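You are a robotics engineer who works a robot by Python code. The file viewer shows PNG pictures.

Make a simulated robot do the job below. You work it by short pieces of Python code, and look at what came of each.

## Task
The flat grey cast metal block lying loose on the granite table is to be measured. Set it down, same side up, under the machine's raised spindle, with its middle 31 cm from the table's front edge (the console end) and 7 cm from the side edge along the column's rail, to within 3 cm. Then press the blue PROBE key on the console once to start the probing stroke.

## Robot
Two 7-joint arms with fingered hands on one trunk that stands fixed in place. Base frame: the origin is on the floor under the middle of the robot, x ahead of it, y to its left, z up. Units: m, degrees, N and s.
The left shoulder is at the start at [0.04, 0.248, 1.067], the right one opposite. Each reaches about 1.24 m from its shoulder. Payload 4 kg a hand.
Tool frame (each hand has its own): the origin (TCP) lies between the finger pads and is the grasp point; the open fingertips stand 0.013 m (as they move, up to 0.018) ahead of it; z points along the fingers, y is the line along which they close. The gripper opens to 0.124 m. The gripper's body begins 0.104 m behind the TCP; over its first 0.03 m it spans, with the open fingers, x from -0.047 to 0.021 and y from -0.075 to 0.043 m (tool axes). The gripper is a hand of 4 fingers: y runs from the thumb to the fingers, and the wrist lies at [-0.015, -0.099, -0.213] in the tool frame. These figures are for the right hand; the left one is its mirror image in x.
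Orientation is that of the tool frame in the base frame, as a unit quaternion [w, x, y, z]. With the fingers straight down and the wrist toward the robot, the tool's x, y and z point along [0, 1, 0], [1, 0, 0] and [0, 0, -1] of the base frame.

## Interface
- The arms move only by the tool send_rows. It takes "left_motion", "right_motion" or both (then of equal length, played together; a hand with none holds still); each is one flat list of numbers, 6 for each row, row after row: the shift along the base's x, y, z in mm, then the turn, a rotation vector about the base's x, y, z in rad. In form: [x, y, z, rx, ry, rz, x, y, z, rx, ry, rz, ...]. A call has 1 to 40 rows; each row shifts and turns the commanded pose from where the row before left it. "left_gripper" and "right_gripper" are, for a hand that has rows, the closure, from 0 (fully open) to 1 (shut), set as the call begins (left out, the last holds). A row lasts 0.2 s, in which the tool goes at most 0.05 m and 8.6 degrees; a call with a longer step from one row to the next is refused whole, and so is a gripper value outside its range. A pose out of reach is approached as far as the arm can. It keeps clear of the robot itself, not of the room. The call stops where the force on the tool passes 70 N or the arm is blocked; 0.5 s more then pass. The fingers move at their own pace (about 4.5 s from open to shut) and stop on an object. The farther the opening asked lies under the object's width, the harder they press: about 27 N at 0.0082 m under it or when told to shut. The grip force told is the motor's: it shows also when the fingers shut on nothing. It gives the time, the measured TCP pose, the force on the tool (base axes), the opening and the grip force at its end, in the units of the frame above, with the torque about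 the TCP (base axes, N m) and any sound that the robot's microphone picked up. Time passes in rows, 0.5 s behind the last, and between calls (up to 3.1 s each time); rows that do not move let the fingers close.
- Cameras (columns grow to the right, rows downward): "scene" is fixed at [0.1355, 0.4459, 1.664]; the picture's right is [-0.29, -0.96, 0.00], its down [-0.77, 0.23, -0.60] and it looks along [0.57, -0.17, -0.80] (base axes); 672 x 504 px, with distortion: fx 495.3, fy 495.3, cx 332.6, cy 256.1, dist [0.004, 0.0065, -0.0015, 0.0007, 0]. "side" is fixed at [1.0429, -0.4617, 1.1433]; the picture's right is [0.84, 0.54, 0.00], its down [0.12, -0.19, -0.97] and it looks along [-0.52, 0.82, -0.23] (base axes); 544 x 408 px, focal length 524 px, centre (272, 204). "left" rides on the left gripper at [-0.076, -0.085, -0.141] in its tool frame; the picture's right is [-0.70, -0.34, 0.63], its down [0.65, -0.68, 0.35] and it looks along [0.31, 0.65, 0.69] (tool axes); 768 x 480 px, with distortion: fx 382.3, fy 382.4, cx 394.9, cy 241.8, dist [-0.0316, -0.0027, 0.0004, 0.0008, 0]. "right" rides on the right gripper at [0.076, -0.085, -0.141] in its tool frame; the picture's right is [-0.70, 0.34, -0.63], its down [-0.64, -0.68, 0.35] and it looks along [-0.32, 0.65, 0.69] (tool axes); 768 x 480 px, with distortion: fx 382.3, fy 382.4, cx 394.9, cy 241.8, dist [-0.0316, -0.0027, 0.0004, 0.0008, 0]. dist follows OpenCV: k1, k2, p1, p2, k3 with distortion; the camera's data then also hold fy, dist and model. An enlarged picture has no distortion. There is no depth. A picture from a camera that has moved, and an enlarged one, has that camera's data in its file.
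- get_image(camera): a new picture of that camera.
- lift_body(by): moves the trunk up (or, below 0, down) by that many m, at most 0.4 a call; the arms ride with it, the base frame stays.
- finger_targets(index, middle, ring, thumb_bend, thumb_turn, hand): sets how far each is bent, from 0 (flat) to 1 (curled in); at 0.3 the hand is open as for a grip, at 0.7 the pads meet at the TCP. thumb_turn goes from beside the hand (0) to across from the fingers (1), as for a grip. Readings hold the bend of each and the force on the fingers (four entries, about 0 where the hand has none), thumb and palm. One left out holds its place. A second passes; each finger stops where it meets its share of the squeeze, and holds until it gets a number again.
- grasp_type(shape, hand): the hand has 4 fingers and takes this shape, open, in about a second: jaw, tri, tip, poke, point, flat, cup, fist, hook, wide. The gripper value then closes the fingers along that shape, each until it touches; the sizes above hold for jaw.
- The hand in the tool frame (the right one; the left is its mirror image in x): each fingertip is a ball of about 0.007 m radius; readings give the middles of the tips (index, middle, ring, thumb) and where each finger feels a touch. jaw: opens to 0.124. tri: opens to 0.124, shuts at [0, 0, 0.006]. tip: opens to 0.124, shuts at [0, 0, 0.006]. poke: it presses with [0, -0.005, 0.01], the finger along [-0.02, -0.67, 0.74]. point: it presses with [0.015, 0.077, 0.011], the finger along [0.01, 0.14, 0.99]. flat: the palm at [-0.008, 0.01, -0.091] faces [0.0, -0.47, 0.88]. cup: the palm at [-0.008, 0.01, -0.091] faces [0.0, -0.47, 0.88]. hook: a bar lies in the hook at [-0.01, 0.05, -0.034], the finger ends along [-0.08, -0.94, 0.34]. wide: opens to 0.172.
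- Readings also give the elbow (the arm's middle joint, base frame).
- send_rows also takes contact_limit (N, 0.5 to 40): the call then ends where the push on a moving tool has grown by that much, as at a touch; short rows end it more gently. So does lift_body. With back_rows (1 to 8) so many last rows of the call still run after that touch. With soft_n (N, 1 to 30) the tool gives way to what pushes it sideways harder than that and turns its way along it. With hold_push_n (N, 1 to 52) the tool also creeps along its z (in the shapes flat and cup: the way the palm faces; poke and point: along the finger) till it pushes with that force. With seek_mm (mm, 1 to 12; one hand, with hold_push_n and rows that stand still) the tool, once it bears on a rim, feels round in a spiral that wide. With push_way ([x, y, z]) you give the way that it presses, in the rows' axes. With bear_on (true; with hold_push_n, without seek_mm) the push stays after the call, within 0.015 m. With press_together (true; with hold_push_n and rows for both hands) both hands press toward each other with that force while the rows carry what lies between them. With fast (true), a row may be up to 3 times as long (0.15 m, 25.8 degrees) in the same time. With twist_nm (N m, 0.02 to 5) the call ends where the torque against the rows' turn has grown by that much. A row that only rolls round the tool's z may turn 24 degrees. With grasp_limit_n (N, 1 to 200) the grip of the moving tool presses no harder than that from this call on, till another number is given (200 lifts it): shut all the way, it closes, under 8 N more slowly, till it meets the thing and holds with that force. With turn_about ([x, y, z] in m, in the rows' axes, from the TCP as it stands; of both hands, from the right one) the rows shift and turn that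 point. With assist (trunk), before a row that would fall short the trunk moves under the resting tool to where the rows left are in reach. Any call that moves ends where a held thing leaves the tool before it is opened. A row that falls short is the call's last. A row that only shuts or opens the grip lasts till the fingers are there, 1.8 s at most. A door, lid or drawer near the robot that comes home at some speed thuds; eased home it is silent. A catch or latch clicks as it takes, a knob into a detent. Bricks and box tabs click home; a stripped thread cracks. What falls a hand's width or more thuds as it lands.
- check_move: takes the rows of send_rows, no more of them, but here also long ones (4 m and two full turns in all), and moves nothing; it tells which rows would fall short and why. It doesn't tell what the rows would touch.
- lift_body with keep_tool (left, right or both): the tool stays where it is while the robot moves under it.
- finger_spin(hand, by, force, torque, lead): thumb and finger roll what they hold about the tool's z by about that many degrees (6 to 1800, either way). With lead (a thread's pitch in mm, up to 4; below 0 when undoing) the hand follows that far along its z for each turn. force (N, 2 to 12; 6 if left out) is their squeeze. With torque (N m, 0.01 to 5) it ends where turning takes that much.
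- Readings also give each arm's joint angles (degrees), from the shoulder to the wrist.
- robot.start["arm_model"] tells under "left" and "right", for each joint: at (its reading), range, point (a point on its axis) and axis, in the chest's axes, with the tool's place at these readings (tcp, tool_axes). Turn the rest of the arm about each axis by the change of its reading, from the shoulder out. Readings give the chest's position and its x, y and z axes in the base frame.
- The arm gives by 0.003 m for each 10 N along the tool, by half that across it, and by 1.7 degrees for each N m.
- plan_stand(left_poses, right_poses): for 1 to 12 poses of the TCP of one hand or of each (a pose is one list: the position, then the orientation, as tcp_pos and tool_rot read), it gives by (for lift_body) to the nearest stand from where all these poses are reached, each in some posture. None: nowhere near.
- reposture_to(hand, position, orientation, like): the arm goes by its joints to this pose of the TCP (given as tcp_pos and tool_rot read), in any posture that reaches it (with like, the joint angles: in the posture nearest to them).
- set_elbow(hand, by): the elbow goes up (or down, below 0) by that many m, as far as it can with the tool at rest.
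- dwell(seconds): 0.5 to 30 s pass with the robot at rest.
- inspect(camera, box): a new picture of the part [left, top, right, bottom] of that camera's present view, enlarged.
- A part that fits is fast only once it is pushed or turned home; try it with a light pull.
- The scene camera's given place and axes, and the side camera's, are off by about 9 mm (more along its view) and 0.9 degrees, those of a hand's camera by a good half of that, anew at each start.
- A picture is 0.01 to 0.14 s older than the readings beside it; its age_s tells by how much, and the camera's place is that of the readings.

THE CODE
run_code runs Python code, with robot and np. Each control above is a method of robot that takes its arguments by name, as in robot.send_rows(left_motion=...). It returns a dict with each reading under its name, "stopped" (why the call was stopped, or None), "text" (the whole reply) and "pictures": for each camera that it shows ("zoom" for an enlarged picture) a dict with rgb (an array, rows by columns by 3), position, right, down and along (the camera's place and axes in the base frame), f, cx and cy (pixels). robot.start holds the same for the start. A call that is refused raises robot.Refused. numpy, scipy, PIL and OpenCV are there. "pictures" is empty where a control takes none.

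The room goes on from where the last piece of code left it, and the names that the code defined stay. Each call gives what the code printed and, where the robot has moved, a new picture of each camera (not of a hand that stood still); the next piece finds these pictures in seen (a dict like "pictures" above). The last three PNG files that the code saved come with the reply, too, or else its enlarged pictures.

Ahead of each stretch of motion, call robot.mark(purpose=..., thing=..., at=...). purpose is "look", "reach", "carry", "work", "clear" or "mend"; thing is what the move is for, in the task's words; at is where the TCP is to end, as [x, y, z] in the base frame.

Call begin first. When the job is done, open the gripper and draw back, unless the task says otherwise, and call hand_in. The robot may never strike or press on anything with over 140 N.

Request:
begin()

```text
The code runs in /workdir/runs/start0.
time_s: 0.0
left_tcp_pos: [0.5225, 0.7158, 1.0057]
left_tool_rot: [-0.001, 0.707, 0.708, 0.0]
left_contact_force: [-0.4, 0.3, -0.2]
left_moment: [0.0, -0.03, 0.02]
left_width: 0.1238
left_finger_force: 0.0
left_shape: jaw
left_bend: [0.3, 0.3, 0.3, 0.3, 0.98]
left_finger forces: [0.0, 0.0, 0.0, 0.1, 0.0, 0.0]
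left_fingertips: [[-0.0079, 0.069, 0.005], [0.0095, 0.0692, 0.0046], [0.0261, 0.0707, 0.0001], [0.0, -0.0687, 0.0007]]
left_joint angles: [10.9, 67.0, 39.5, 110.9, 73.0, -98.9, 5.5]
left_elbow: [0.0748, 0.7372, 0.8858]
right_tcp_pos: [0.9107, 0.0265, 1.0555]
right_tool_rot: [0.0, 0.707, 0.707, -0.001]
right_contact_force: [-0.6, 0.6, 0.5]
right_moment: [0.0, 0.0, -0.03]
right_width: 0.1243
right_finger_force: 0.0
right_shape: jaw
right_bend: [0.3, 0.3, 0.3, 0.3, 0.98]
right_finger forces: [0.0, 0.0, 0.0, 0.1, 0.0, 0.0]
right_fingertips: [[0.008, 0.0691, 0.0054], [-0.0083, 0.0692, 0.0049], [-0.026, 0.07, -0.0006], [0.0003, -0.0683, 0.0013]]
right_joint angles: [103.0, 17.0, -72.7, 76.1, -121.6, 88.2, -125.2]
right_elbow: [0.5438, -0.3671, 1.1167]
trunk travel left (down, up): [-0.23, 0.248]
chest position: [0.005, 0.005, 1.0712]
chest axes: [[0.9884, -0.0002, -0.1518], [-0.0004, 1.0, -0.0039], [0.1518, 0.004, 0.9884]]
at 0 s; pictures: scene, right, left, side
```

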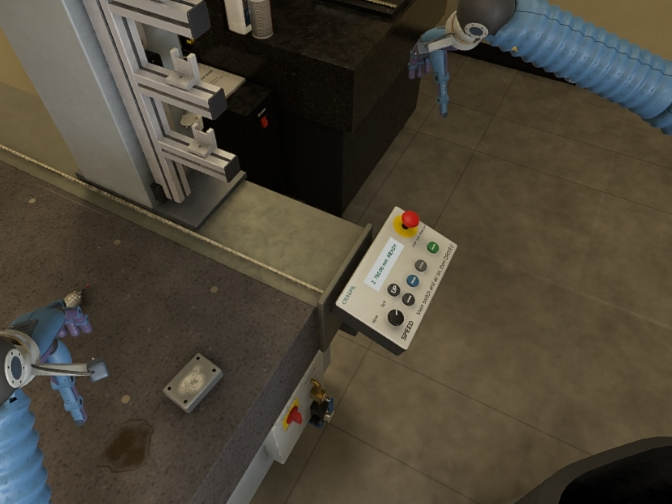

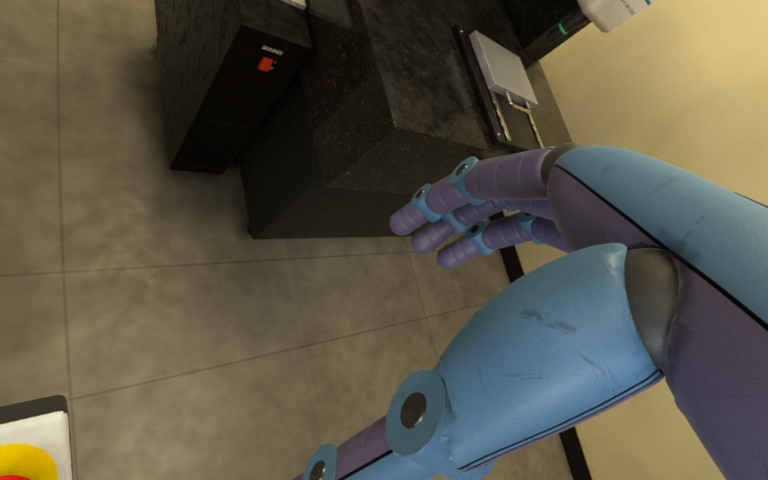

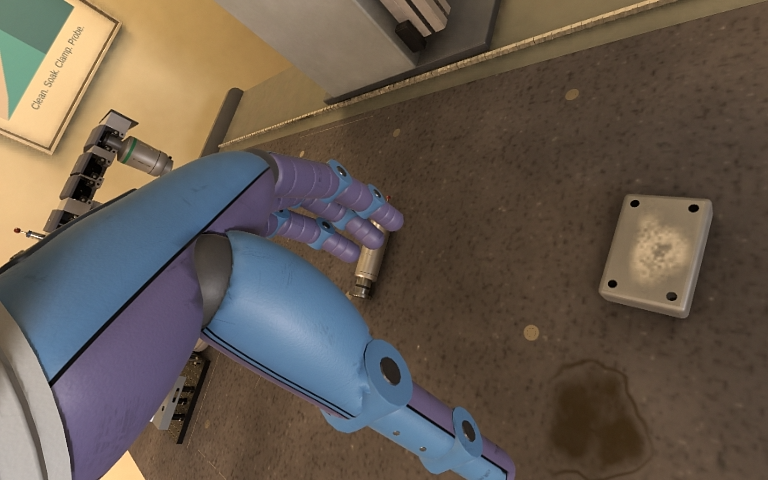

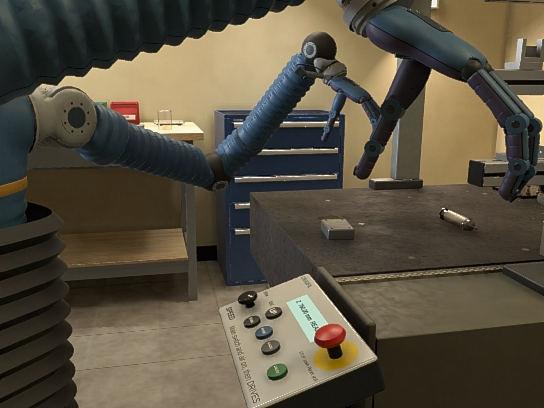

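```python
print(robot.start.keys())
for k,p in robot.start['pictures'].items():
    print(k,{a:(b if a!='rgb' else b.shape) for a,b in p.items()})
print(robot.start['arm_model'])
r=robot.inspect(camera='scene',box=[320,190,480,370]); zc=r['pictures']['zoom']
print({a:(b if a!='rgb' else b.shape) for a,b in zc.items()})
r=robot.inspect(camera='scene',box=[130,325,270,430]); zb=r['pictures']['zoom']
r=robot.inspect(camera='side',box=[210,265,400,408]); zs=r['pictures']['zoom']
```

```text
dict_keys(['stopped', 'text', 'time_s', 'left_tcp_pos', 'left_tool_rot', 'left_contact_force', 'left_moment', 'left_width', 'left_finger_force', 'left_shape', 'left_bend', 'left_finger forces', 'left_fingertips', 'left_joint angles', 'left_elbow', 'right_tcp_pos', 'right_tool_rot', 'right_contact_force', 'right_moment', 'right_width', 'right_finger_force', 'right_shape', 'right_bend', 'right_finger forces', 'right_fingertips', 'right_joint angles', 'right_elbow', 'trunk travel left (down, up)', 'chest position', 'chest axes', 'pictures', 'arm_model'])
scene {'position': array([0.1355, 0.4459, 1.664 ]), 'right': array([-0.286 , -0.9582,  0.    ]), 'down': array([-0.7675,  0.2291, -0.5987]), 'along': array([ 0.5737, -0.1712, -0.801 ]), 'f': 495.3, 'cx': 332.6, 'cy': 256.1, 'fy': 495.3, 'dist': array([ 0.004 ,  0.0065, -0.0015,  0.0007,  0.    ]), 'model': 'radial', 'age_s': 0.033, 'rgb': (504, 672, 3)}
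right {'position': array([0.826 , 0.1027, 1.1952]), 'right': array([ 0.3385, -0.6958,  0.6334]), 'down': array([-0.682 , -0.6452, -0.3443]), 'along': array([ 0.6483, -0.3154, -0.693 ]), 'f': 382.3, 'cx': 394.9, 'cy': 241.8, 'fy': 382.4, 'dist': array([-0.0316, -0.0027,  0.0004,  0.0008,  0.    ]), 'model': 'radial', 'age_s': 0.053, 'rgb': (480, 768, 3)}
left {'position': array([0.4392, 0.6383, 1.1473]), 'right': array([-0.3363, -0.6971, -0.6332]), 'down': array([-0.6829,  0.6436, -0.3458]), 'along': array([ 0.6485,  0.3162, -0.6924]), 'f': 382.3, 'cx': 394.9, 'cy': 241.8, 'fy': 382.4, 'dist': array([-0.0316, -0.0027,  0.0004,  0.0008,  0.    ]), 'model': 'radial', 'age_s': 0.049, 'rgb': (480, 768, 3)}
side {'position': array([ 1.0429, -0.4617,  1.1433]), 'right': array([0.8423, 0.5391, 0.    ]), 'down': array([ 0.1235, -0.193 , -0.9734]), 'along': array([-0.5247,  0.8198, -0.2292]), 'f': 523.8, 'cx': 272.0, 'cy': 204.0, 'age_s': 0.034, 'rgb': (408, 544, 3)}
{'left': {'at': [10.94, 66.96, 39.5, 110.91, 73.04, -98.85, 5.46], 'range': [[-66.0, 170.0], [-23.0, 147.0], [-147.0, 147.0], [2.0, 144.0], [-164.0, 164.0], [-115.0, 115.0], [-172.0, 172.0]], 'point': [[0.0344, 0.1585, 0.002], [0.0343, 0.2438, 0.0024], [0.0461, 0.3876, -0.0569], [0.0972, 0.7322, -0.1689], [0.1962, 0.7517, -0.0474], [0.3834, 0.7195, 0.218], [0.4229, 0.7198, 0.1798]], 'axis': [[0.0006, -1.0, -0.0039], [0.9809, -0.0002, 0.1946], [-0.0756, -0.9218, 0.3803], [0.7624, -0.2993, -0.5738], [-0.5734, 0.0987, -0.8133], [-0.0646, -0.9951, -0.0753], [-0.7188, -0.0059, 0.6952]], 'slides': [False, False, False, False, False, False, False], 'tcp': [0.5144, 0.706, 0.0227], 'tool_axes': [[-0.0016, 1.0, 0.0069], [0.9878, 0.0005, 0.1556], [0.1556, 0.0071, -0.9878]]}, 'right': {'at': [102.96, 17.03, -72.75, 76.1, -121.59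, 88.25, -125.21], 'range': [[-66.0, 170.0], [-23.0, 147.0], [-147.0, 147.0], [2.0, 144.0], [-164.0, 164.0], [-115.0, 115.0], [-172.0, 172.0]], 'point': [[0.0346, -0.167, 0.0008], [0.0346, -0.2523, 0.0004], [0.1799, -0.298, 0.0344], [0.5261, -0.3714, 0.1267], [0.6221, -0.2647, 0.1925], [0.7597, 0.0012, 0.3225], [0.7992, 0.0015, 0.2843]], 'axis': [[0.0006, -1.0, -0.0039], [0.229, 0.0039, -0.9734], [0.9309, -0.2932, 0.2178], [-0.3031, -0.2873, 0.9086], [0.4215, 0.8147, 0.3983], [-0.5692, 0.5796, -0.5832], [0.7185, 0.0058, -0.6955]], 'slides': [False, False, False, False, False, False, False], 'tcp': [0.8907, 0.0177, 0.1274], 'tool_axes': [[-0.0016, 1.0, 0.0067], [0.9879, 0.0005, 0.1553], [0.1552, 0.0069, -0.9879]]}}
{'position': array([0.1355, 0.4459, 1.664 ]), 'right': array([-0.286 , -0.9582,  0.    ]), 'down': array([-0.7675,  0.2291, -0.5987]), 'along': array([ 0.5737, -0.1712, -0.801 ]), 'f': 1391.0, 'cx': 146.9, 'cy': 185.3, 'age_s': 0.033, 'rgb': (506, 672, 3)}
at 0 s; pictures: 002_zoom.png, 003_zoom.png, 004_zoom.png
```

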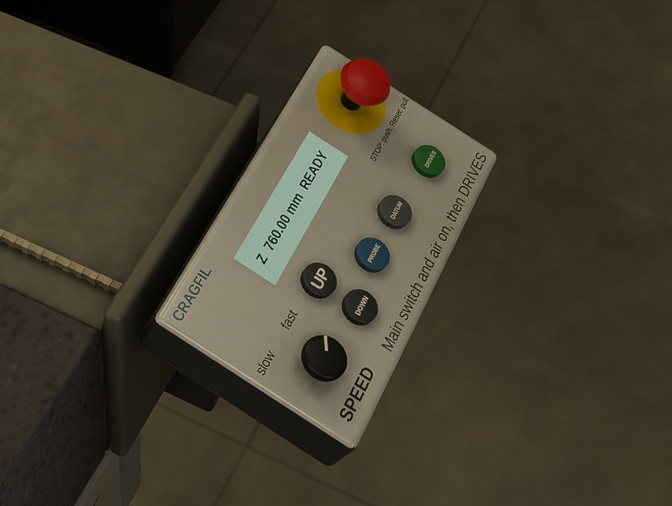

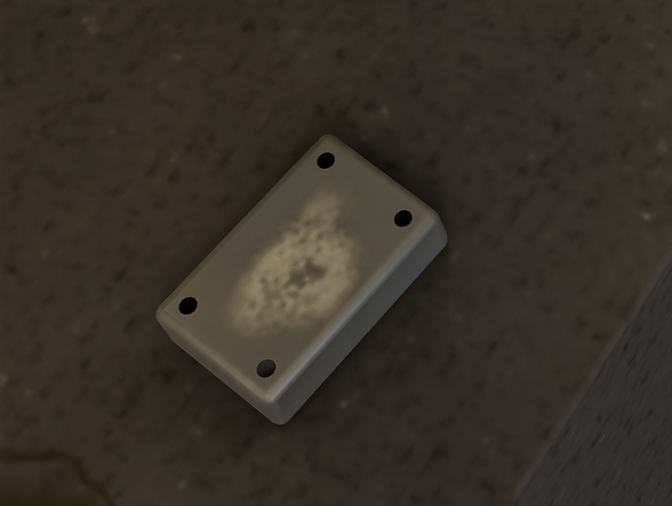

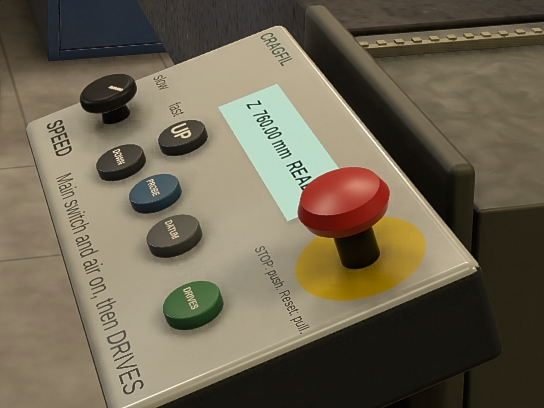

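```python
r=robot.inspect(camera='scene',box=[0,0,336,252]); z1=r['pictures']['zoom']
r=robot.inspect(camera='scene',box=[0,140,380,504]); z2=r['pictures']['zoom']
r=robot.inspect(camera='side',box=[300,0,544,300]); z3=r['pictures']['zoom']
```

```text
at 0 s; pictures: 005_zoom.png, 006_zoom.png, 007_zoom.png
```

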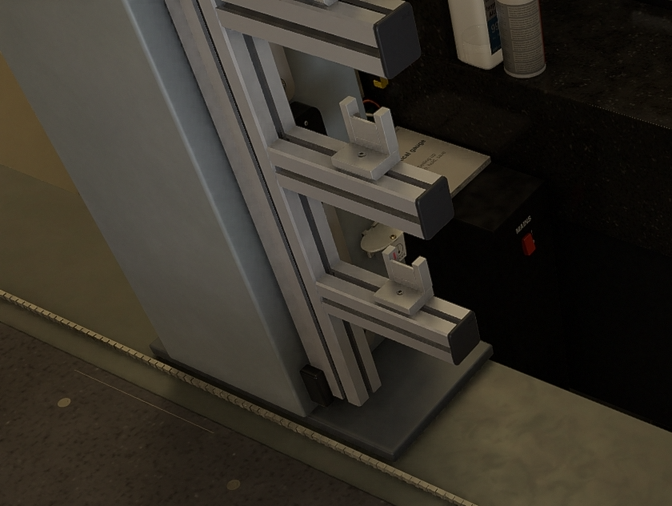

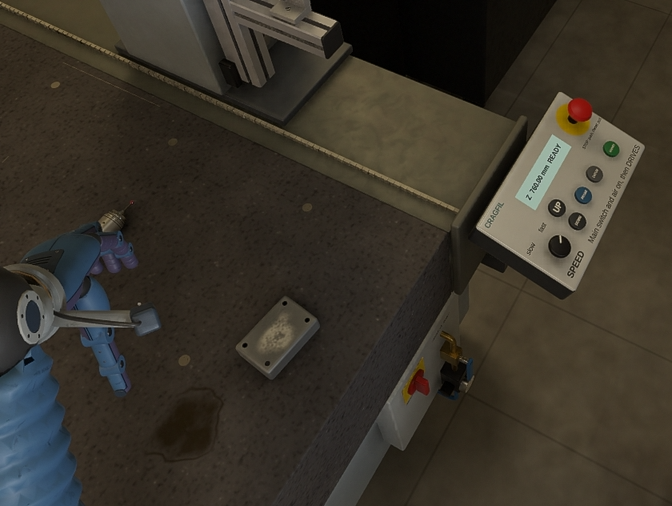

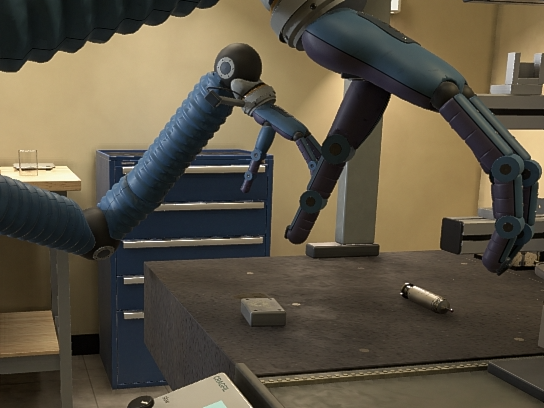

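```python
import cv2
from PIL import Image
from scipy.spatial.transform import Rotation as R
S=robot.start['pictures']
def K(p):
    return np.array([[p['f'],0,p['cx']],[0,p.get('fy',p['f']),p['cy']],[0,0,1.]])
def Rm(p): return np.array([p['right'],p['down'],p['along']],float)
def ray(p,u,v):
    d=p.get('dist')
    n=cv2.undistortPoints(np.array([[[u,v]]],float),K(p),None if d is None else np.array(d,float))[0,0]
    w=Rm(p).T@np.array([n[0],n[1],1]); return np.array(p['position'],float),w/np.linalg.norm(w)
def proj(p,X):
    X=np.atleast_2d(np.array(X,float)); c=(X-np.array(p['position']))@Rm(p).T
    d=p.get('dist')
    return cv2.projectPoints(c,np.zeros(3),np.zeros(3),K(p),None if d is None else np.array(d,float))[0][:,0]
def onz(p,u,v,z):
    o,d=ray(p,u,v); return o+d*(z-o[2])/d[2]
def tri(*obs):
    A=np.zeros((3,3));b=np.zeros(3);rs=[ray(*o) for o in obs]
    for o,d in rs:
        M=np.eye(3)-np.outer(d,d);A+=M;b+=M@o
    X=np.linalg.solve(A,b)
    return X,[np.linalg.norm((np.eye(3)-np.outer(d,d))@(X-o)) for o,d in rs]
np.set_printoptions(precision=4,suppress=True)
r=robot.inspect(camera='left',box=[560,170,768,340]); zl=r['pictures']['zoom']
r=robot.inspect(camera='side',box=[300,200,390,260]); zsb=r['pictures']['zoom']
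r=robot.inspect(camera='left',box=[300,0,768,200]); zl2=r['pictures']['zoom']
```

```text
at 0 s; pictures: 008_zoom.png, 009_zoom.png, 010_zoom.png
```

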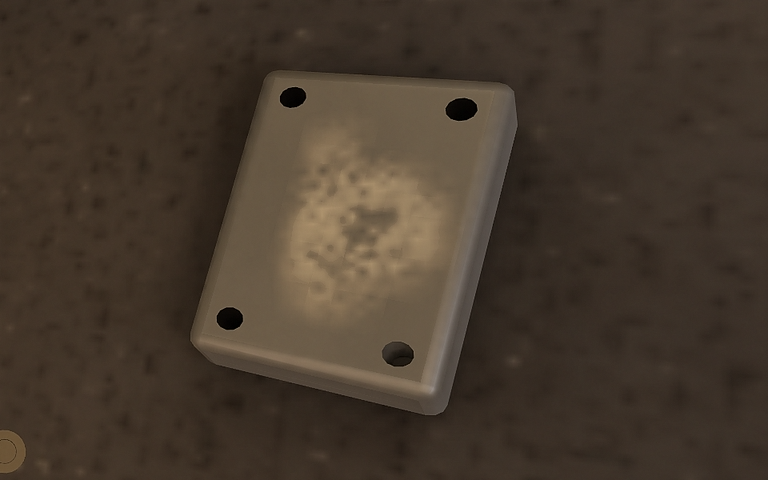

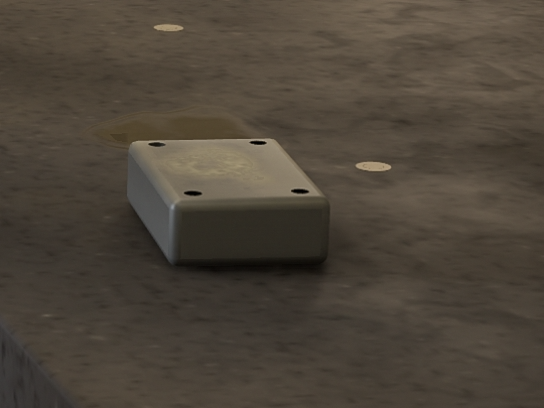

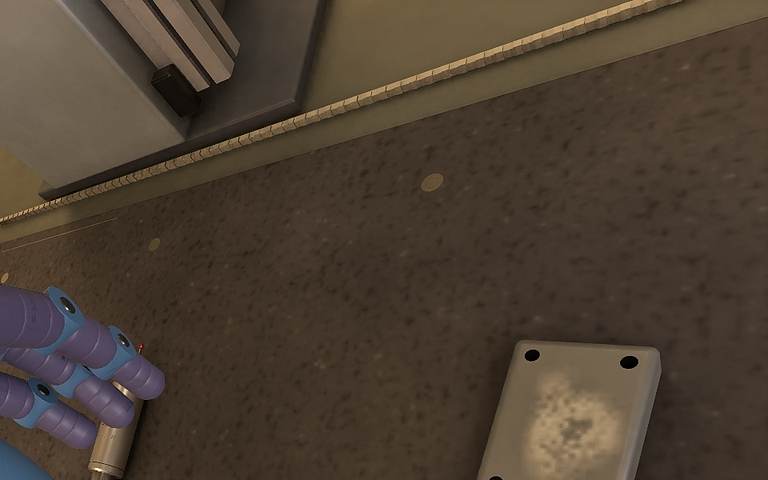

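```python
hb=[(326,160),(403,218),(266,368),(188,305)]
hl=[(293,97),(461,109),(398,354),(230,318)]
hs=[(300,191),(193,193),(156,144),(258,142)]
for a,b,c in zip(hb,hl,hs):
    print(tri((zb,*a),(zl,*b),(zsb,*c)), tri((zb,*a),(zl,*b))[0], tri((zl,*b),(zsb,*c))[0],tri((zb,*a),(zsb,*c))[0])
print('inserts')
print(tri((z2,307,207),(zl2,432,182)))
print(tri((z2,173,142),(zl2,154,244)))
print(tri((z2,55,85),(S['left'],302,154)))
print(tri((z2,184,360),(S['left'],531,332),(zsb,373,166)))
print(tri((z2,307,207),(zl2,432,182),(z3,364,351)))
print('keys')
for n,a,b in [('probe',(373,253),(154,189)),('datum',(396,210),(173,232)),('drives',(430,159),(191,300)),('up',(319,278),(182,133)),('down',(361,305),(119,158)),('dispTL',(234,257),(277,84)),('dispBL',(275,285),(218,107))]:
    print(n,tri((zc,*a),(zs,*b)))
r=robot.inspect(camera='side',box=[300,230,544,330]); zs2=r['pictures']['zoom']
r=robot.inspect(camera='scene',box=[240,240,360,370]); zc2=r['pictures']['zoom']
r=robot.inspect(camera='left',box=[0,0,400,260]); zl3=r['pictures']['zoom']
```

```text
(array([0.587 , 0.5748, 0.8247]), [np.float64(0.005601317747967501), np.float64(0.00747102960212675), np.float64(0.0025993773197682426)]) [0.6047 0.5746 0.7916] [0.5875 0.5782 0.8261] [0.5844 0.5708 0.8253]
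(array([0.5557, 0.5505, 0.8242]), [np.float64(0.006153055994505486), np.float64(0.00813573780216167), np.float64(0.00308213655168906)]) [0.5711 0.5486 0.7911] [0.5564 0.5542 0.8259] [0.5527 0.5463 0.8254]
(array([0.5128, 0.6058, 0.8243]), [np.float64(0.006018758941681615), np.float64(0.008451719353757924), np.float64(0.0032560624116761486)]) [0.5287 0.6082 0.7817] [0.5144 0.6082 0.8262] [0.5092 0.6024 0.8251]
(array([0.5443, 0.63  , 0.825 ]), [np.float64(0.005481586617509633), np.float64(0.0077005613050854715), np.float64(0.0026728591114868225)]) [0.565  0.6351 0.7776] [0.5457 0.632  0.8266] [0.5412 0.627  0.825 ]
inserts
(array([0.7608, 0.525 , 0.7798]), [np.float64(0.003677578896600856), np.float64(0.0036775788966008733)])
(array([0.9275, 0.7108, 0.8011]), [np.float64(0.002121581201998115), np.float64(0.002121581201997936)])
(array([1.1141, 0.8965, 0.7993]), [np.float64(0.0013645098129764187), np.float64(0.0013645098129766258)])
(array([0.5588, 0.711 , 0.7997]), [np.float64(0.005010609291308883), np.float64(0.0077322157100949244), np.float64(0.0028128882066741365)])
(array([0.7446, 0.5264, 0.7985]), [np.float64(0.004592905100678147), np.float64(0.006263108409292827), np.float64(0.0026276023984372534)])
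keys
probe (array([0.6548, 0.1153, 0.7895]), [np.float64(0.0038168229523648646), np.float64(0.0038168229523647683)])
datum (array([0.6871, 0.0831, 0.7897]), [np.float64(0.003852712548962196), np.float64(0.0038527125489623048)])
drives (array([0.726 , 0.0374, 0.7892]), [np.float64(0.003766101829925172), np.float64(0.0037661018299250584)])
up (array([0.6406, 0.1648, 0.7974]), [np.float64(0.0034286668376670715), np.float64(0.003428666837667144)])
down (array([0.6159, 0.1403, 0.7864]), [np.float64(0.0037333241188923774), np.float64(0.0037333241188924177)])
dispTL (array([0.6675, 0.2224, 0.8111]), [np.float64(0.0028927731645591575), np.float64(0.002892773164559273)])
dispBL (array([0.6427, 0.1989, 0.8001]), [np.float64(0.0034508464431829526), np.float64(0.003450846443183083)])
at 0 s; pictures: 011_zoom.png, 012_zoom.png, 013_zoom.png
```

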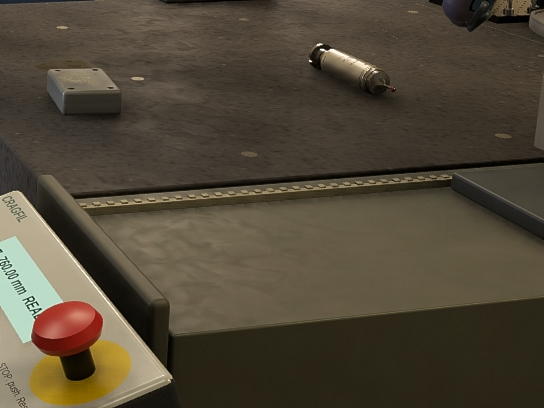

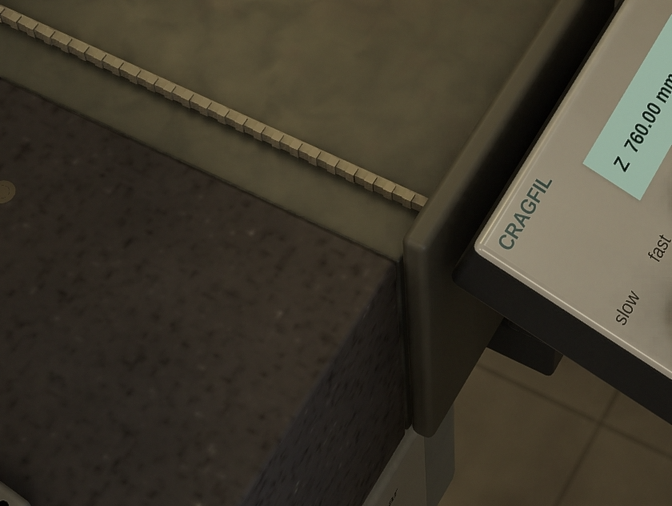

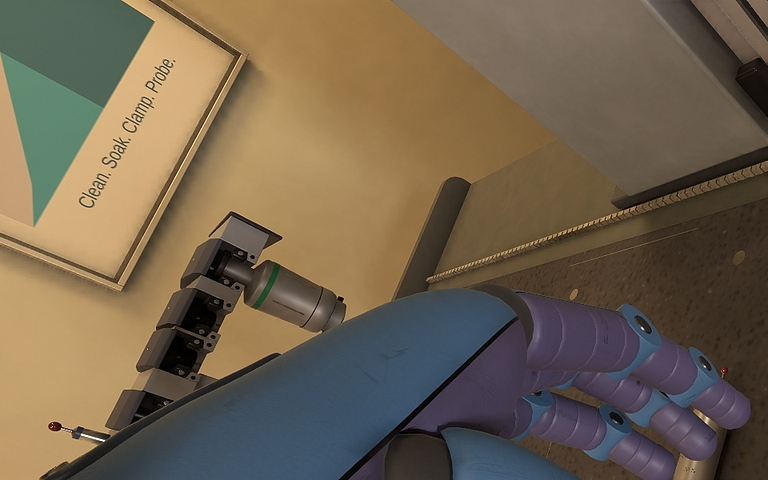

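```python
from scipy.optimize import least_squares
# observations: name -> list of (camkey, picture, u, v)
obs={}
for i,(a,b,c) in enumerate(zip(hb,hl,hs)): obs['h%d'%i]=[('scene',zb,*a),('left',zl,*b),('side',zsb,*c)]
obs['i0']=[('scene',z2,307,207),('left',zl2,432,182),('side',zs2,249,154)]
obs['i1']=[('scene',z2,173,142),('left',zl2,154,244),('side',zs2,503,136)]
obs['i2']=[('scene',z2,55,85),('left',zl3,573,295)]
obs['i3']=[('scene',z2,184,360),('left',S['left'],531,332),('side',zsb,373,166)]
obs['ruby']=[('left',zl2,141,347),('side',zs2,393,90)]
for n,a,b in [('probe',(373,253),(154,189)),('datum',(396,210),(173,232)),('drives',(430,159),(191,300)),('up',(319,278),(182,133)),('down',(361,305),(119,158)),('dispTL',(234,257),(277,84)),('dispBL',(275,285),(218,107))]:
    obs[n]=[('scene',zc,*a),('side',zs,*b)]
def corr(p,c):
    # c: 6 params in camera frame (rot, trans)
    q=dict(p); M=Rm(p); M2=R.from_rotvec(c[:3]).as_matrix()@M
    q['right'],q['down'],q['along']=M2; q['position']=np.array(p['position'])+M.T@c[3:]; return q
cams=['scene','side','left','right']
def solve(obs,extra=None):
    names=list(obs); X0=np.array([tri(*[(p,u,v) for _,p,u,v in obs[n]])[0] for n in names])
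    def res(x):
        C=dict(zip(cams,x[:24].reshape(4,6))); X=dict(zip(names,x[24:].reshape(-1,3))); out=[]
        for k in cams:
            s=1 if k in('scene','side') else .55
            out+=list(C[k][:3]/(np.radians(.55)*s))+list(C[k][3:]/(np.array([.005,.005,.008])*s))
        for n in names:
            for k,p,u,v in obs[n]:
                sg=max(0.7,0.35*p['f']/S[k]['f'])
                out+=list((proj(corr(p,C[k]),X[n])[0]-[u,v])/sg)
        zi=np.array([X['i%d'%i][2] for i in range(4)]); out+=list((zi-zi.mean())/.0005)
        zi=np.array([X['h%d'%i][2] for i in range(4)]); out+=list((zi-zi.mean())/.0005)
        if extra: out+=extra(X)
        return np.array(out)
    s=least_squares(res,np.r_[np.zeros(24),X0.ravel()],x_scale=.01)
    print('cost',s.cost)
    return dict(zip(cams,s.x[:24].reshape(4,6))),dict(zip(names,s.x[24:].reshape(-1,3)))
C,X=solve(obs)
for k in C: print(k,np.degrees(C[k][:3]),C[k][3:])
for n in X: print(n,X[n])
zt=np.mean([X['i%d'%i][2] for i in range(4)])
sc=lambda p:corr(p,C['scene']); lf=lambda p:corr(p,C['left']); sd=lambda p:corr(p,C['side'])
print('side edge'); 
for p,u,v in [(sc(zc2),0,76),(sc(zc2),398,262),(lf(zl2),768,17),(lf(zl2),400,124),(lf(zl2),100,214),(sc(z2),0,28)]: print(onz(p,u,v,zt))
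print('front edge')
for p,u,v in [(sc(zc2),398,262),(sc(zc2),243,500),(sc(zb),672,256),(sc(zb),515,500),(sd(z3),146,262),(sd(zs2),0,139)]: print(onz(p,u,v,zt))
```

```text
cost 6.4272801610262835
scene [ 0.0113  0.1904 -0.316 ] [-0.007  -0.0009  0.0134]
side [ 0.0408 -0.368   0.3249] [-0.0013  0.0028 -0.0074]
left [0.1751 0.0471 0.1838] [-0.      0.0003 -0.0068]
right [-0. -0.  0.] [-0.  0.  0.]
h0 [0.5915 0.5771 0.8224]
h1 [0.5597 0.5528 0.8224]
h2 [0.5168 0.6083 0.8224]
h3 [0.5487 0.6327 0.8224]
i0 [0.7499 0.5289 0.7968]
i1 [0.936  0.7149 0.7967]
i2 [1.1225 0.9027 0.7967]
i3 [0.5638 0.7148 0.7966]
ruby [0.8231 0.7728 0.8107]
probe [0.6596 0.123  0.7829]
datum [0.6917 0.0908 0.7827]
drives [0.7305 0.045  0.7816]
up [0.6455 0.1725 0.7913]
down [0.6209 0.1477 0.78  ]
dispTL [0.6726 0.2302 0.8058]
dispBL [0.6478 0.2066 0.7944]
side edge
[0.8265 0.5181 0.7967]
[0.6472 0.3393 0.7967]
[0.6771 0.3726 0.7967]
[0.815  0.5085 0.7967]
[1.0515 0.7471 0.7967]
[1.3034 1.0081 0.7967]
front edge
[0.6472 0.3393 0.7967]
[0.5424 0.4451 0.7967]
[0.5273 0.46   0.7967]
[0.4536 0.5335 0.7967]
[0.1284 0.863  0.7967]
[0.541  0.4422 0.7967]
at 0 s; pictures: none, as the robot has not moved
```

```python
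c0=np.array([0.647,0.340,zt]); dv=np.array([.7071,.7071,0]); ev=np.array([-.7071,.7071,0])
def T(P): P=np.array(P)-c0; return np.array([P@dv,P@ev,P[2]])
def Ti(d,e,h): return c0+d*dv+e*ev+[0,0,h]
goal=Ti(.31,.07,0); print(goal)
for n,o in [('plate corner',[(sc(z1),395,456),(lf(zl2),298,100)]),('col foot',[(sc(z1),309,415),(lf(zl2),186,140)]),('col foot back',[(sc(z1),167,353),(lf(zl2),57,187)]),
  ('cap1 top-left',[(sc(z1),450,335),(sd(z3),442,219)]),('cap1 bot-left',[(sc(z1),455,366),(sd(z3),441,249)]),('cap1 top-right',[(sc(z1),475,311),(sd(z3),461,222)])]:
    P,e=tri(*o); print(n,P,T(P),np.array(e))
for h in [0,.01,.02]:
    print(h,T(onz(sc(z1),395,456,zt+h)),T(onz(sc(z1),309,415,zt+h)),T(onz(sd(zs2),453,175,zt+h)))
print('ruby',T(X['ruby']), 'probe tail', T(tri((lf(S['left']),361,294),(sd(zs2),316,54))[0]))
ims=[]
for k,f in [('scene',sc),('side',sd),('left',lf),('right',lambda p:p)]:
    p=f(S[k]); im=p['rgb'].copy()
    for h in np.arange(0,.8,.05):
        P=goal+[0,0,h]
        if (P-p['position'])@p['along']<0.05: continue
        u,v=proj(p,P)[0]
        if abs(u)<3000 and abs(v)<3000:
            cv2.circle(im,(int(u),int(v)),2,(255,0,0),-1); cv2.putText(im,'%.2f'%h,(int(u)+3,int(v)),0,.3,(255,255,0))
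    if k!='right': Image.fromarray(im).resize((im.shape[1]*3//2,im.shape[0]*3//2)).save(k+'_ov.png')
```

```text
[0.8167 0.6087 0.7967]
plate corner [0.916  0.5378 0.8065] [ 0.3301 -0.0503  0.0098] [0.0002 0.0002]
col foot [1.0107 0.6258 0.8034] [ 0.4593 -0.0551  0.0067] [0.0004 0.0004]
col foot back [1.1639 0.7793 0.8034] [ 0.6761 -0.0549  0.0067] [0.0036 0.0036]
cap1 top-left [0.8598 0.4478 1.013 ] [ 0.2267 -0.0742  0.2162] [0.001 0.001]
cap1 bot-left [0.8606 0.4504 0.9741] [ 0.2291 -0.073   0.1774] [0.0002 0.0002]
cap1 top-right [0.8862 0.42   1.0141] [ 0.2257 -0.1126  0.2174] [0.0005 0.0005]
0 [ 0.3374 -0.056   0.    ] [ 0.4646 -0.059   0.    ] [ 0.3535 -0.0248  0.    ]
0.01 [ 0.3302 -0.0503  0.01  ] [ 0.456  -0.0532  0.01  ] [ 0.3349 -0.0488  0.01  ]
0.02 [ 0.323  -0.0446  0.02  ] [ 0.4473 -0.0475  0.02  ] [ 0.3163 -0.0728  0.02  ]
ruby [0.4306 0.1815 0.014 ] probe tail [0.4233 0.3203 0.0188]
at 0 s; pictures: scene_ov.png, side_ov.png, left_ov.png
```

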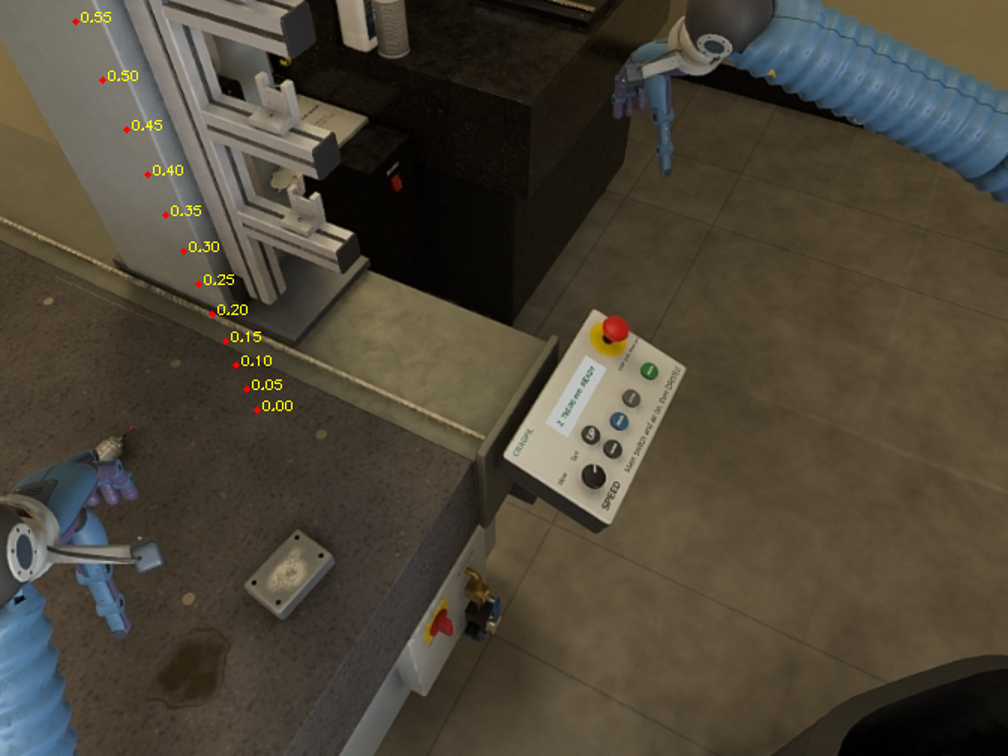

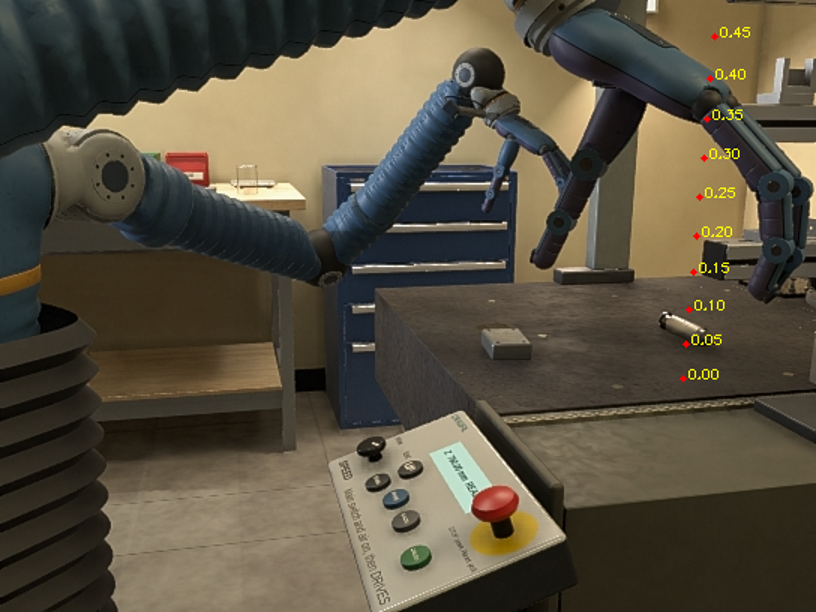

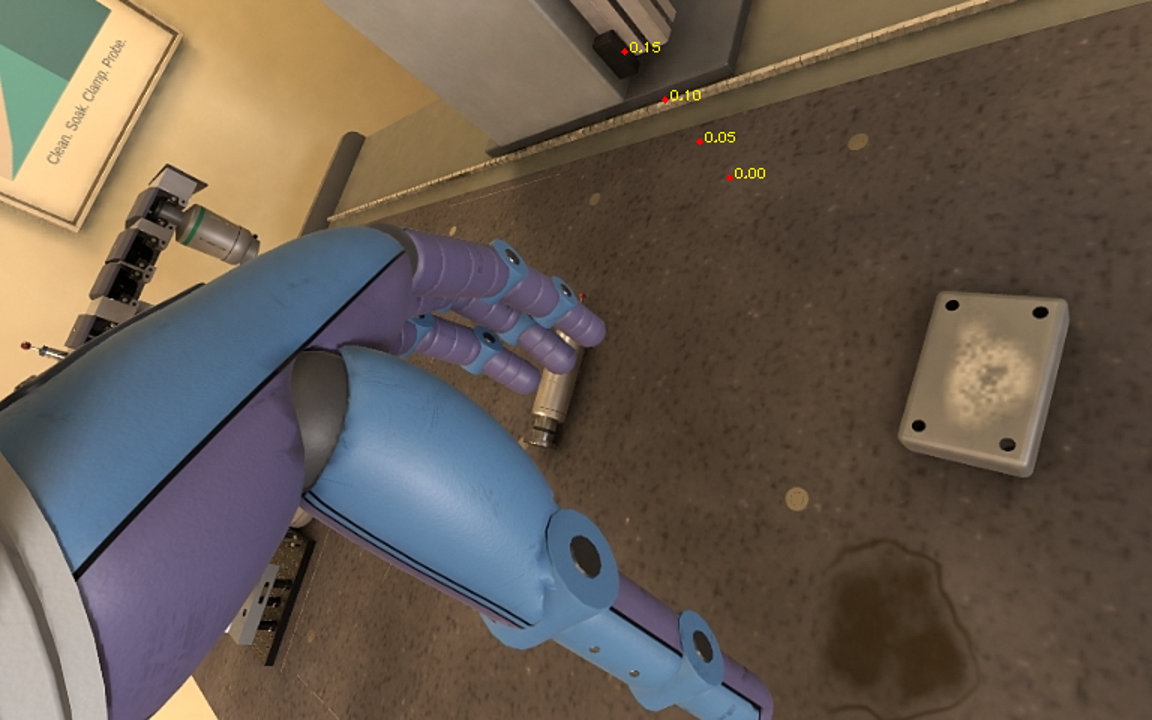

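```python
def q2R(q): return R.from_quat([q[1],q[2],q[3],q[0]])
def R2q(r): x,y,z,w=r.as_quat(); return [w,x,y,z]
Rdown=R.from_matrix(np.array([[0,1,0],[1,0,0],[0,0,-1.]]).T)
def yawR(a): return R.from_euler('z',a,degrees=True)*Rdown
def rows_from(Ps,Rs):
    out=[]
    for i in range(1,len(Ps)):
        out+=list((np.array(Ps[i])-np.array(Ps[i-1]))*1000)+list((Rs[i]*Rs[i-1].inv()).as_rotvec())
    return [float(v) for v in out]
def bez(cp,t):
    cp=[np.array(c,float) for c in cp]
    while len(cp)>1: cp=[a*(1-t)+b*t for a,b in zip(cp,cp[1:])]
    return cp[0]
def path(cp,R0,R1,n):
    ts=np.linspace(0,1,n+1); ss=ts*ts*(3-2*ts)*.7+ts*.3
    rv=(R1*R0.inv()).as_rotvec()
    return rows_from([bez(cp,s) for s in ss],[R.from_rotvec(rv*s)*R0 for s in ss])
H=np.array([X['h%d'%i] for i in range(4)]); bc=H.mean(0)
la=(H[3]-H[0])+(H[2]-H[1]); yaw=np.degrees(np.arctan2(la[1],la[0]))-90
print(bc,yaw)
st=robot.start
p0=np.array(st['left_tcp_pos']);R0=q2R(st['left_tool_rot'])
Rg=yawR(yaw)
g=np.array([bc[0],bc[1],zt+.022])-Rg.apply([0.003,0,0])
pre=g+[0,0,.07]
gg=np.array([goal[0],goal[1],g[2]])
print(robot.check_move(left_motion=rows_from([p0,pre,g,pre,gg+[0,0,.06],gg,gg+[0,0,.08],[.56,.66,1.0]],[R0]+[Rg]*7))['text'])
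```

```text
[0.5542 0.5927 0.8224] 37.64880589670564
every row is in reach
left fingertips at the last pose, as now bent (base frame): [[0.619, 0.693, 0.997], [0.609, 0.706, 0.997], [0.599, 0.72, 1.002], [0.505, 0.615, 1.001]]
at 0 s; pictures: scene, side
```

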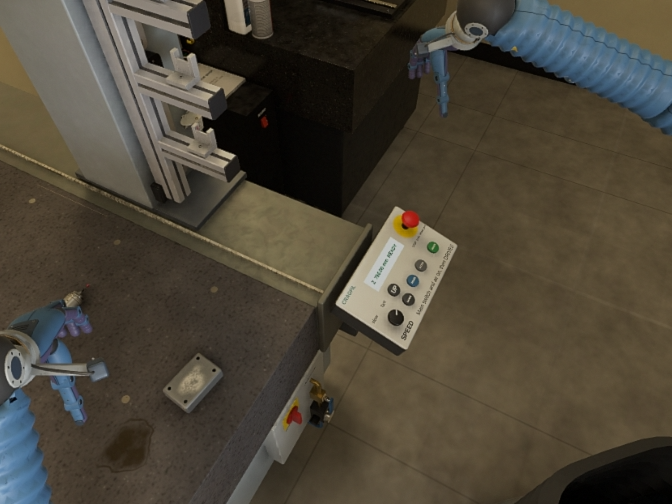

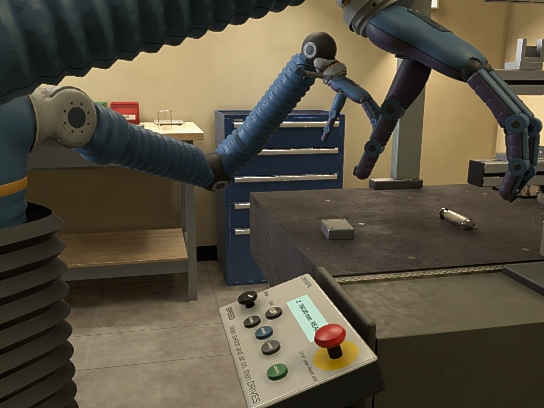

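```python
robot.mark(purpose='reach',thing='flat grey cast metal block',at=[float(v) for v in g])
r=robot.send_rows(left_motion=path([p0,pre+[0,0,.07],pre],R0,Rg,9),left_gripper=0.2)
print(r['text']); last=r
print(r['pictures'].keys())
```

```text
time_s: 2.8
left_tcp_pos: [0.5547, 0.5864, 0.8887]
left_tool_rot: [0.001, 0.443, 0.896, 0.003]
left_contact_force: [-0.1, 0.0, 0.3]
left_moment: [-0.02, -0.02, -0.04]
left_width: 0.0982
left_finger_force: 0.1
left_shape: jaw
left_bend: [0.38, 0.38, 0.38, 0.39, 0.99]
left_finger forces: [0.1, 0.1, 0.0, 0.1, 0.0, 0.0]
left_fingertips: [[-0.0077, 0.0555, 0.0051], [0.0086, 0.0572, 0.0052], [0.025, 0.058, 0.0004], [0.0, -0.0565, 0.004]]
left_joint angles: [11.3, 67.9, 16.6, 127.3, 47.0, -101.3, 57.7]
left_elbow: [0.0839, 0.7336, 0.8842]
right_tcp_pos: [0.9102, 0.0263, 1.0552]
right_tool_rot: [0.0, 0.707, 0.707, -0.001]
right_contact_force: [0.9, 0.2, 0.2]
right_moment: [0.01, -0.03, 0.01]
right_width: 0.1243
right_finger_force: 0.2
right_shape: jaw
right_bend: [0.3, 0.3, 0.3, 0.3, 0.98]
right_finger forces: [0.0, 0.0, 0.1, 0.1, 0.0, 0.0]
right_fingertips: [[0.008, 0.0691, 0.0054], [-0.0083, 0.0692, 0.0049], [-0.026, 0.07, -0.0006], [0.0003, -0.0683, 0.0013]]
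right_joint angles: [103.0, 17.0, -72.8, 76.1, -121.5, 88.3, -125.2]
right_elbow: [0.5438, -0.3671, 1.1167]
left joints allow a turn about the tool's z of: [170.0, -30.0]
trunk travel left (down, up): [-0.23, 0.248]
chest position: [0.0051, 0.0045, 1.0712]
chest axes: [[0.9884, -0.0005, -0.1519], [0.0, 1.0, -0.0034], [0.1519, 0.0034, 0.9884]]
dict_keys([])
at 3 s; pictures: scene, left, side
```

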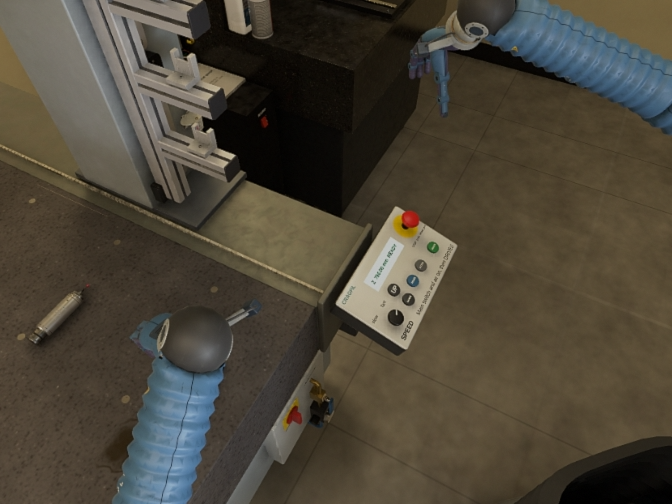

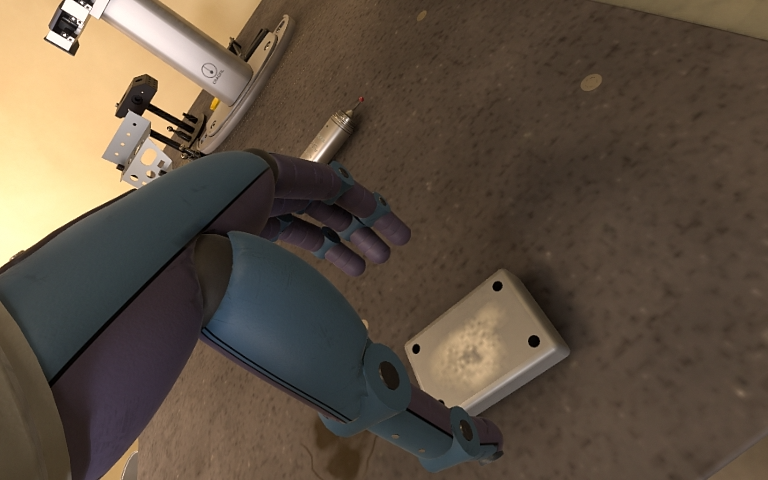

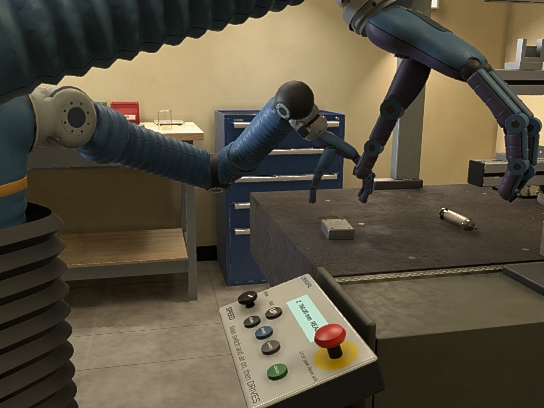

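```python
L1=seen['left']; 
def blob(p,u,v,rad,dark=True):
    im=cv2.cvtColor(p['rgb'],cv2.COLOR_RGB2GRAY).astype(float)
    u,v=int(round(u)),int(round(v)); w=im[max(v-rad,0):v+rad+1,max(u-rad,0):u+rad+1]
    w=cv2.GaussianBlur(w,(0,0),.7)
    if dark: w=-w
    bg=np.median(np.r_[w[0],w[-1],w[:,0],w[:,-1]]); th=(bg+np.percentile(w,97))/2
    n,lab,stt,cen=cv2.connectedComponentsWithStats((w>th).astype(np.uint8))
    i=1+np.argmax(stt[1:,4]); return cen[i][0]+max(u-rad,0),cen[i][1]+max(v-rad,0)
for n,uv,dk,rad in [('h0',(497,286),1,9),('h1',(533,341),1,10),('h3',(416,349),1,7),('i0',(591,82),0,16),('i1',(421,15),0,10)]:
    b=blob(L1,*uv,rad,dk); print(n,b,proj(lf(L1),X[n])); obs[n].append(('left',L1,*b))
obs['ruby'].append(('left',L1,362,99))
C,X=solve(obs)
for k in C: print(k,np.degrees(C[k][:3]),C[k][3:])
for n in X: print(n,X[n])
tp=np.array(last['left_tcp_pos'])+q2R(last['left_tool_rot']).apply(last['left_fingertips'])
print(proj(lf(L1),tp),proj(L1,tp))
z=robot.inspect(camera='side',box=[295,160,395,250])['pictures']['zoom']
print(proj(sd(z),tp))
z_=robot.inspect(camera='left',box=[310,200,600,480])['pictures']['zoom']
print(proj(lf(z_),tp),proj(z_,tp))
```

```text
h0 (np.float64(497.0), np.float64(285.69736842105266)) [[500.0991 287.2104]]
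h1 (np.float64(533.4867256637168), np.float64(340.6814159292035)) [[537.1335 342.5918]]
h3 (np.float64(415.7068965517241), np.float64(348.37931034482756)) [[418.2399 350.3104]]
i0 (np.float64(590.9467680608365), np.float64(81.97718631178708)) [[593.209   81.8699]]
i1 (np.float64(421.2950819672131), np.float64(15.229508196721312)) [[422.1488  15.17  ]]
cost 8.082311298827914
scene [ 0.0831  0.2767 -0.317 ] [-0.007  -0.0005  0.0119]
side [ 0.0255 -0.3104  0.2621] [-0.0006  0.0018 -0.0064]
left [0.2031 0.1155 0.2536] [-0.0006  0.0028 -0.0075]
right [-0. -0. -0.] [-0.  0. -0.]
h0 [0.5896 0.5793 0.8231]
h1 [0.5579 0.5549 0.823 ]
h2 [0.515  0.6103 0.823 ]
h3 [0.5468 0.6347 0.8231]
i0 [0.7482 0.5312 0.797 ]
i1 [0.9344 0.7175 0.7969]
i2 [1.121  0.9058 0.7969]
i3 [0.562  0.7169 0.7969]
ruby [0.8216 0.7751 0.8107]
probe [0.6579 0.1252 0.7832]
datum [0.69   0.0931 0.7829]
drives [0.7289 0.0473 0.7817]
up [0.6438 0.1747 0.7917]
down [0.6191 0.1499 0.7804]
dispTL [0.6709 0.2324 0.8061]
dispBL [0.6461 0.2088 0.7948]
[[395.7015 234.9907]
 [375.5951 250.8368]
 [351.1698 264.5321]
 [475.0758 438.2019]] [[393.9035 241.1861]
 [373.2131 257.5236]
 [348.0373 271.738 ]
 [477.8851 456.9065]]
[[352.1006 177.8362]
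 [347.1511 170.8006]
 [340.9193 154.5533]
 [126.4227 176.7216]]
[[281.6464  59.4623]
 [247.8591  86.0804]
 [206.7719 109.103 ]
 [416.1207 403.8418]] [[278.6258  69.8689]
 [243.8537  97.3146]
 [201.492  121.2205]
 [421.1245 436.2411]]
at 3 s; pictures: 018_zoom.png, 019_zoom.png
```

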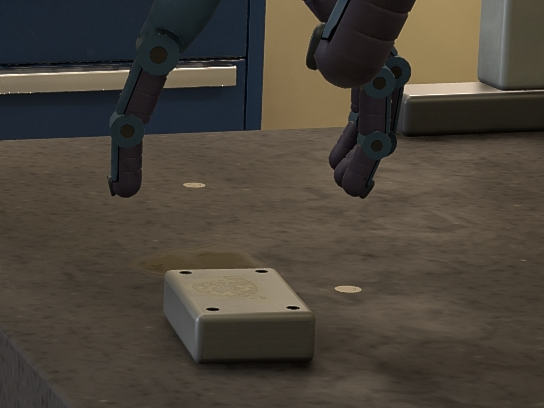

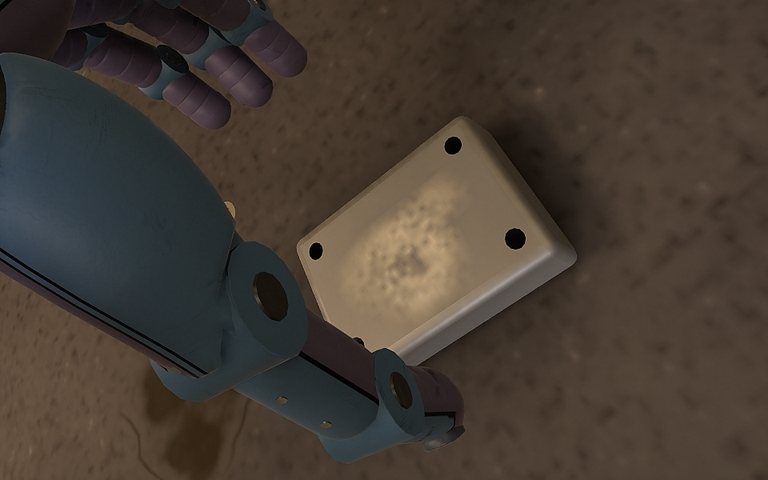

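```python
H=np.array([X['h%d'%i] for i in range(4)]); bc=H.mean(0)
g=np.array([bc[0],bc[1],.8175])-Rg.apply([0.002,0,0])
p=np.array(last['left_tcp_pos']); Rc=q2R(last['left_tool_rot']); print(g,g-p)
robot.mark(purpose='reach',thing='flat grey cast metal block',at=[float(v) for v in g])
r=robot.send_rows(left_motion=path([p,g+[0,0,.04],g],Rg,Rg,6),contact_limit=8)
def show(r,h='left'):
    print('stopped',r['stopped']); print('\n'.join(l for l in r['text'].split('\n') if not l.startswith('right' if h=='left' else 'left')))
show(r); last=r
if not r['stopped'] and np.linalg.norm(np.array(r['left_tcp_pos'])-g)<.006:
    r=robot.send_rows(left_motion=[0]*6,left_gripper=1.0); show(r); last=r
```

```text
[0.5536 0.5932 0.8175] [-0.0011  0.0068 -0.0712]
stopped None
time_s: 6.1
left_tcp_pos: [0.5539, 0.5954, 0.8179]
left_tool_rot: [0.002, 0.442, 0.897, 0.0]
left_contact_force: [0.3, -0.6, -0.5]
left_moment: [-0.03, -0.02, -0.01]
left_width: 0.0982
left_finger_force: 0.0
left_shape: jaw
left_bend: [0.38, 0.38, 0.38, 0.39, 0.99]
left_finger forces: [0.0, 0.0, 0.1, 0.0, 0.0, 0.1]
left_fingertips: [[-0.0077, 0.0555, 0.0051], [0.0086, 0.0572, 0.0052], [0.025, 0.058, 0.0004], [0.0, -0.0565, 0.004]]
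left_joint angles: [3.5, 63.4, 18.0, 126.9, 40.8, -96.2, 56.1]
left_elbow: [0.055, 0.7183, 0.8412]
left joints allow a turn about the tool's z of: [180.0, -40.0]
trunk travel left (down, up): [-0.23, 0.248]
chest position: [0.0059, 0.0042, 1.0714]
chest axes: [[0.9885, -0.0005, -0.151], [0.0, 1.0, -0.0034], [0.151, 0.0034, 0.9885]]
stopped None
time_s: 8.2
left_tcp_pos: [0.5522, 0.5941, 0.8198]
left_tool_rot: [0.001, 0.442, 0.897, -0.001]
left_contact_force: [-1.0, -2.0, 2.9]
left_mean force: [-0.21, -0.21, 0.72]
left_moment: [-0.04, 0.04, -0.07]
left_width: 0.0722
left_finger_force: 26.6
left_shape: jaw
left_bend: [0.52, 0.52, 0.52, 0.46, 1.0]
left_finger forces: [12.9, 6.2, 4.8, 0.0, 26.1, 0.1]
left_fingertips: [[-0.0068, 0.0349, 0.0046], [0.0085, 0.0351, 0.0052], [0.0256, 0.0351, -0.0003], [0.0001, -0.0416, 0.0078]]
left_touch: [[-0.0071, 0.0315, 0.005], [0.0089, 0.0306, 0.005], [0.0252, 0.0313, 0.0003], [-0.0015, -0.029, -0.0072]]
left_joint angles: [3.6, 63.4, 18.0, 126.9, 41.0, -96.3, 56.1]
left_elbow: [0.055, 0.7183, 0.8412]
left joints allow a turn about the tool's z of: [180.0, -40.0]
trunk travel left (down, up): [-0.23, 0.248]
chest position: [0.0056, 0.0037, 1.0715]
chest axes: [[0.9886, -0.0005, -0.1507], [0.0, 1.0, -0.003], [0.1507, 0.003, 0.9886]]
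at 8 s; pictures: scene, left, side
```

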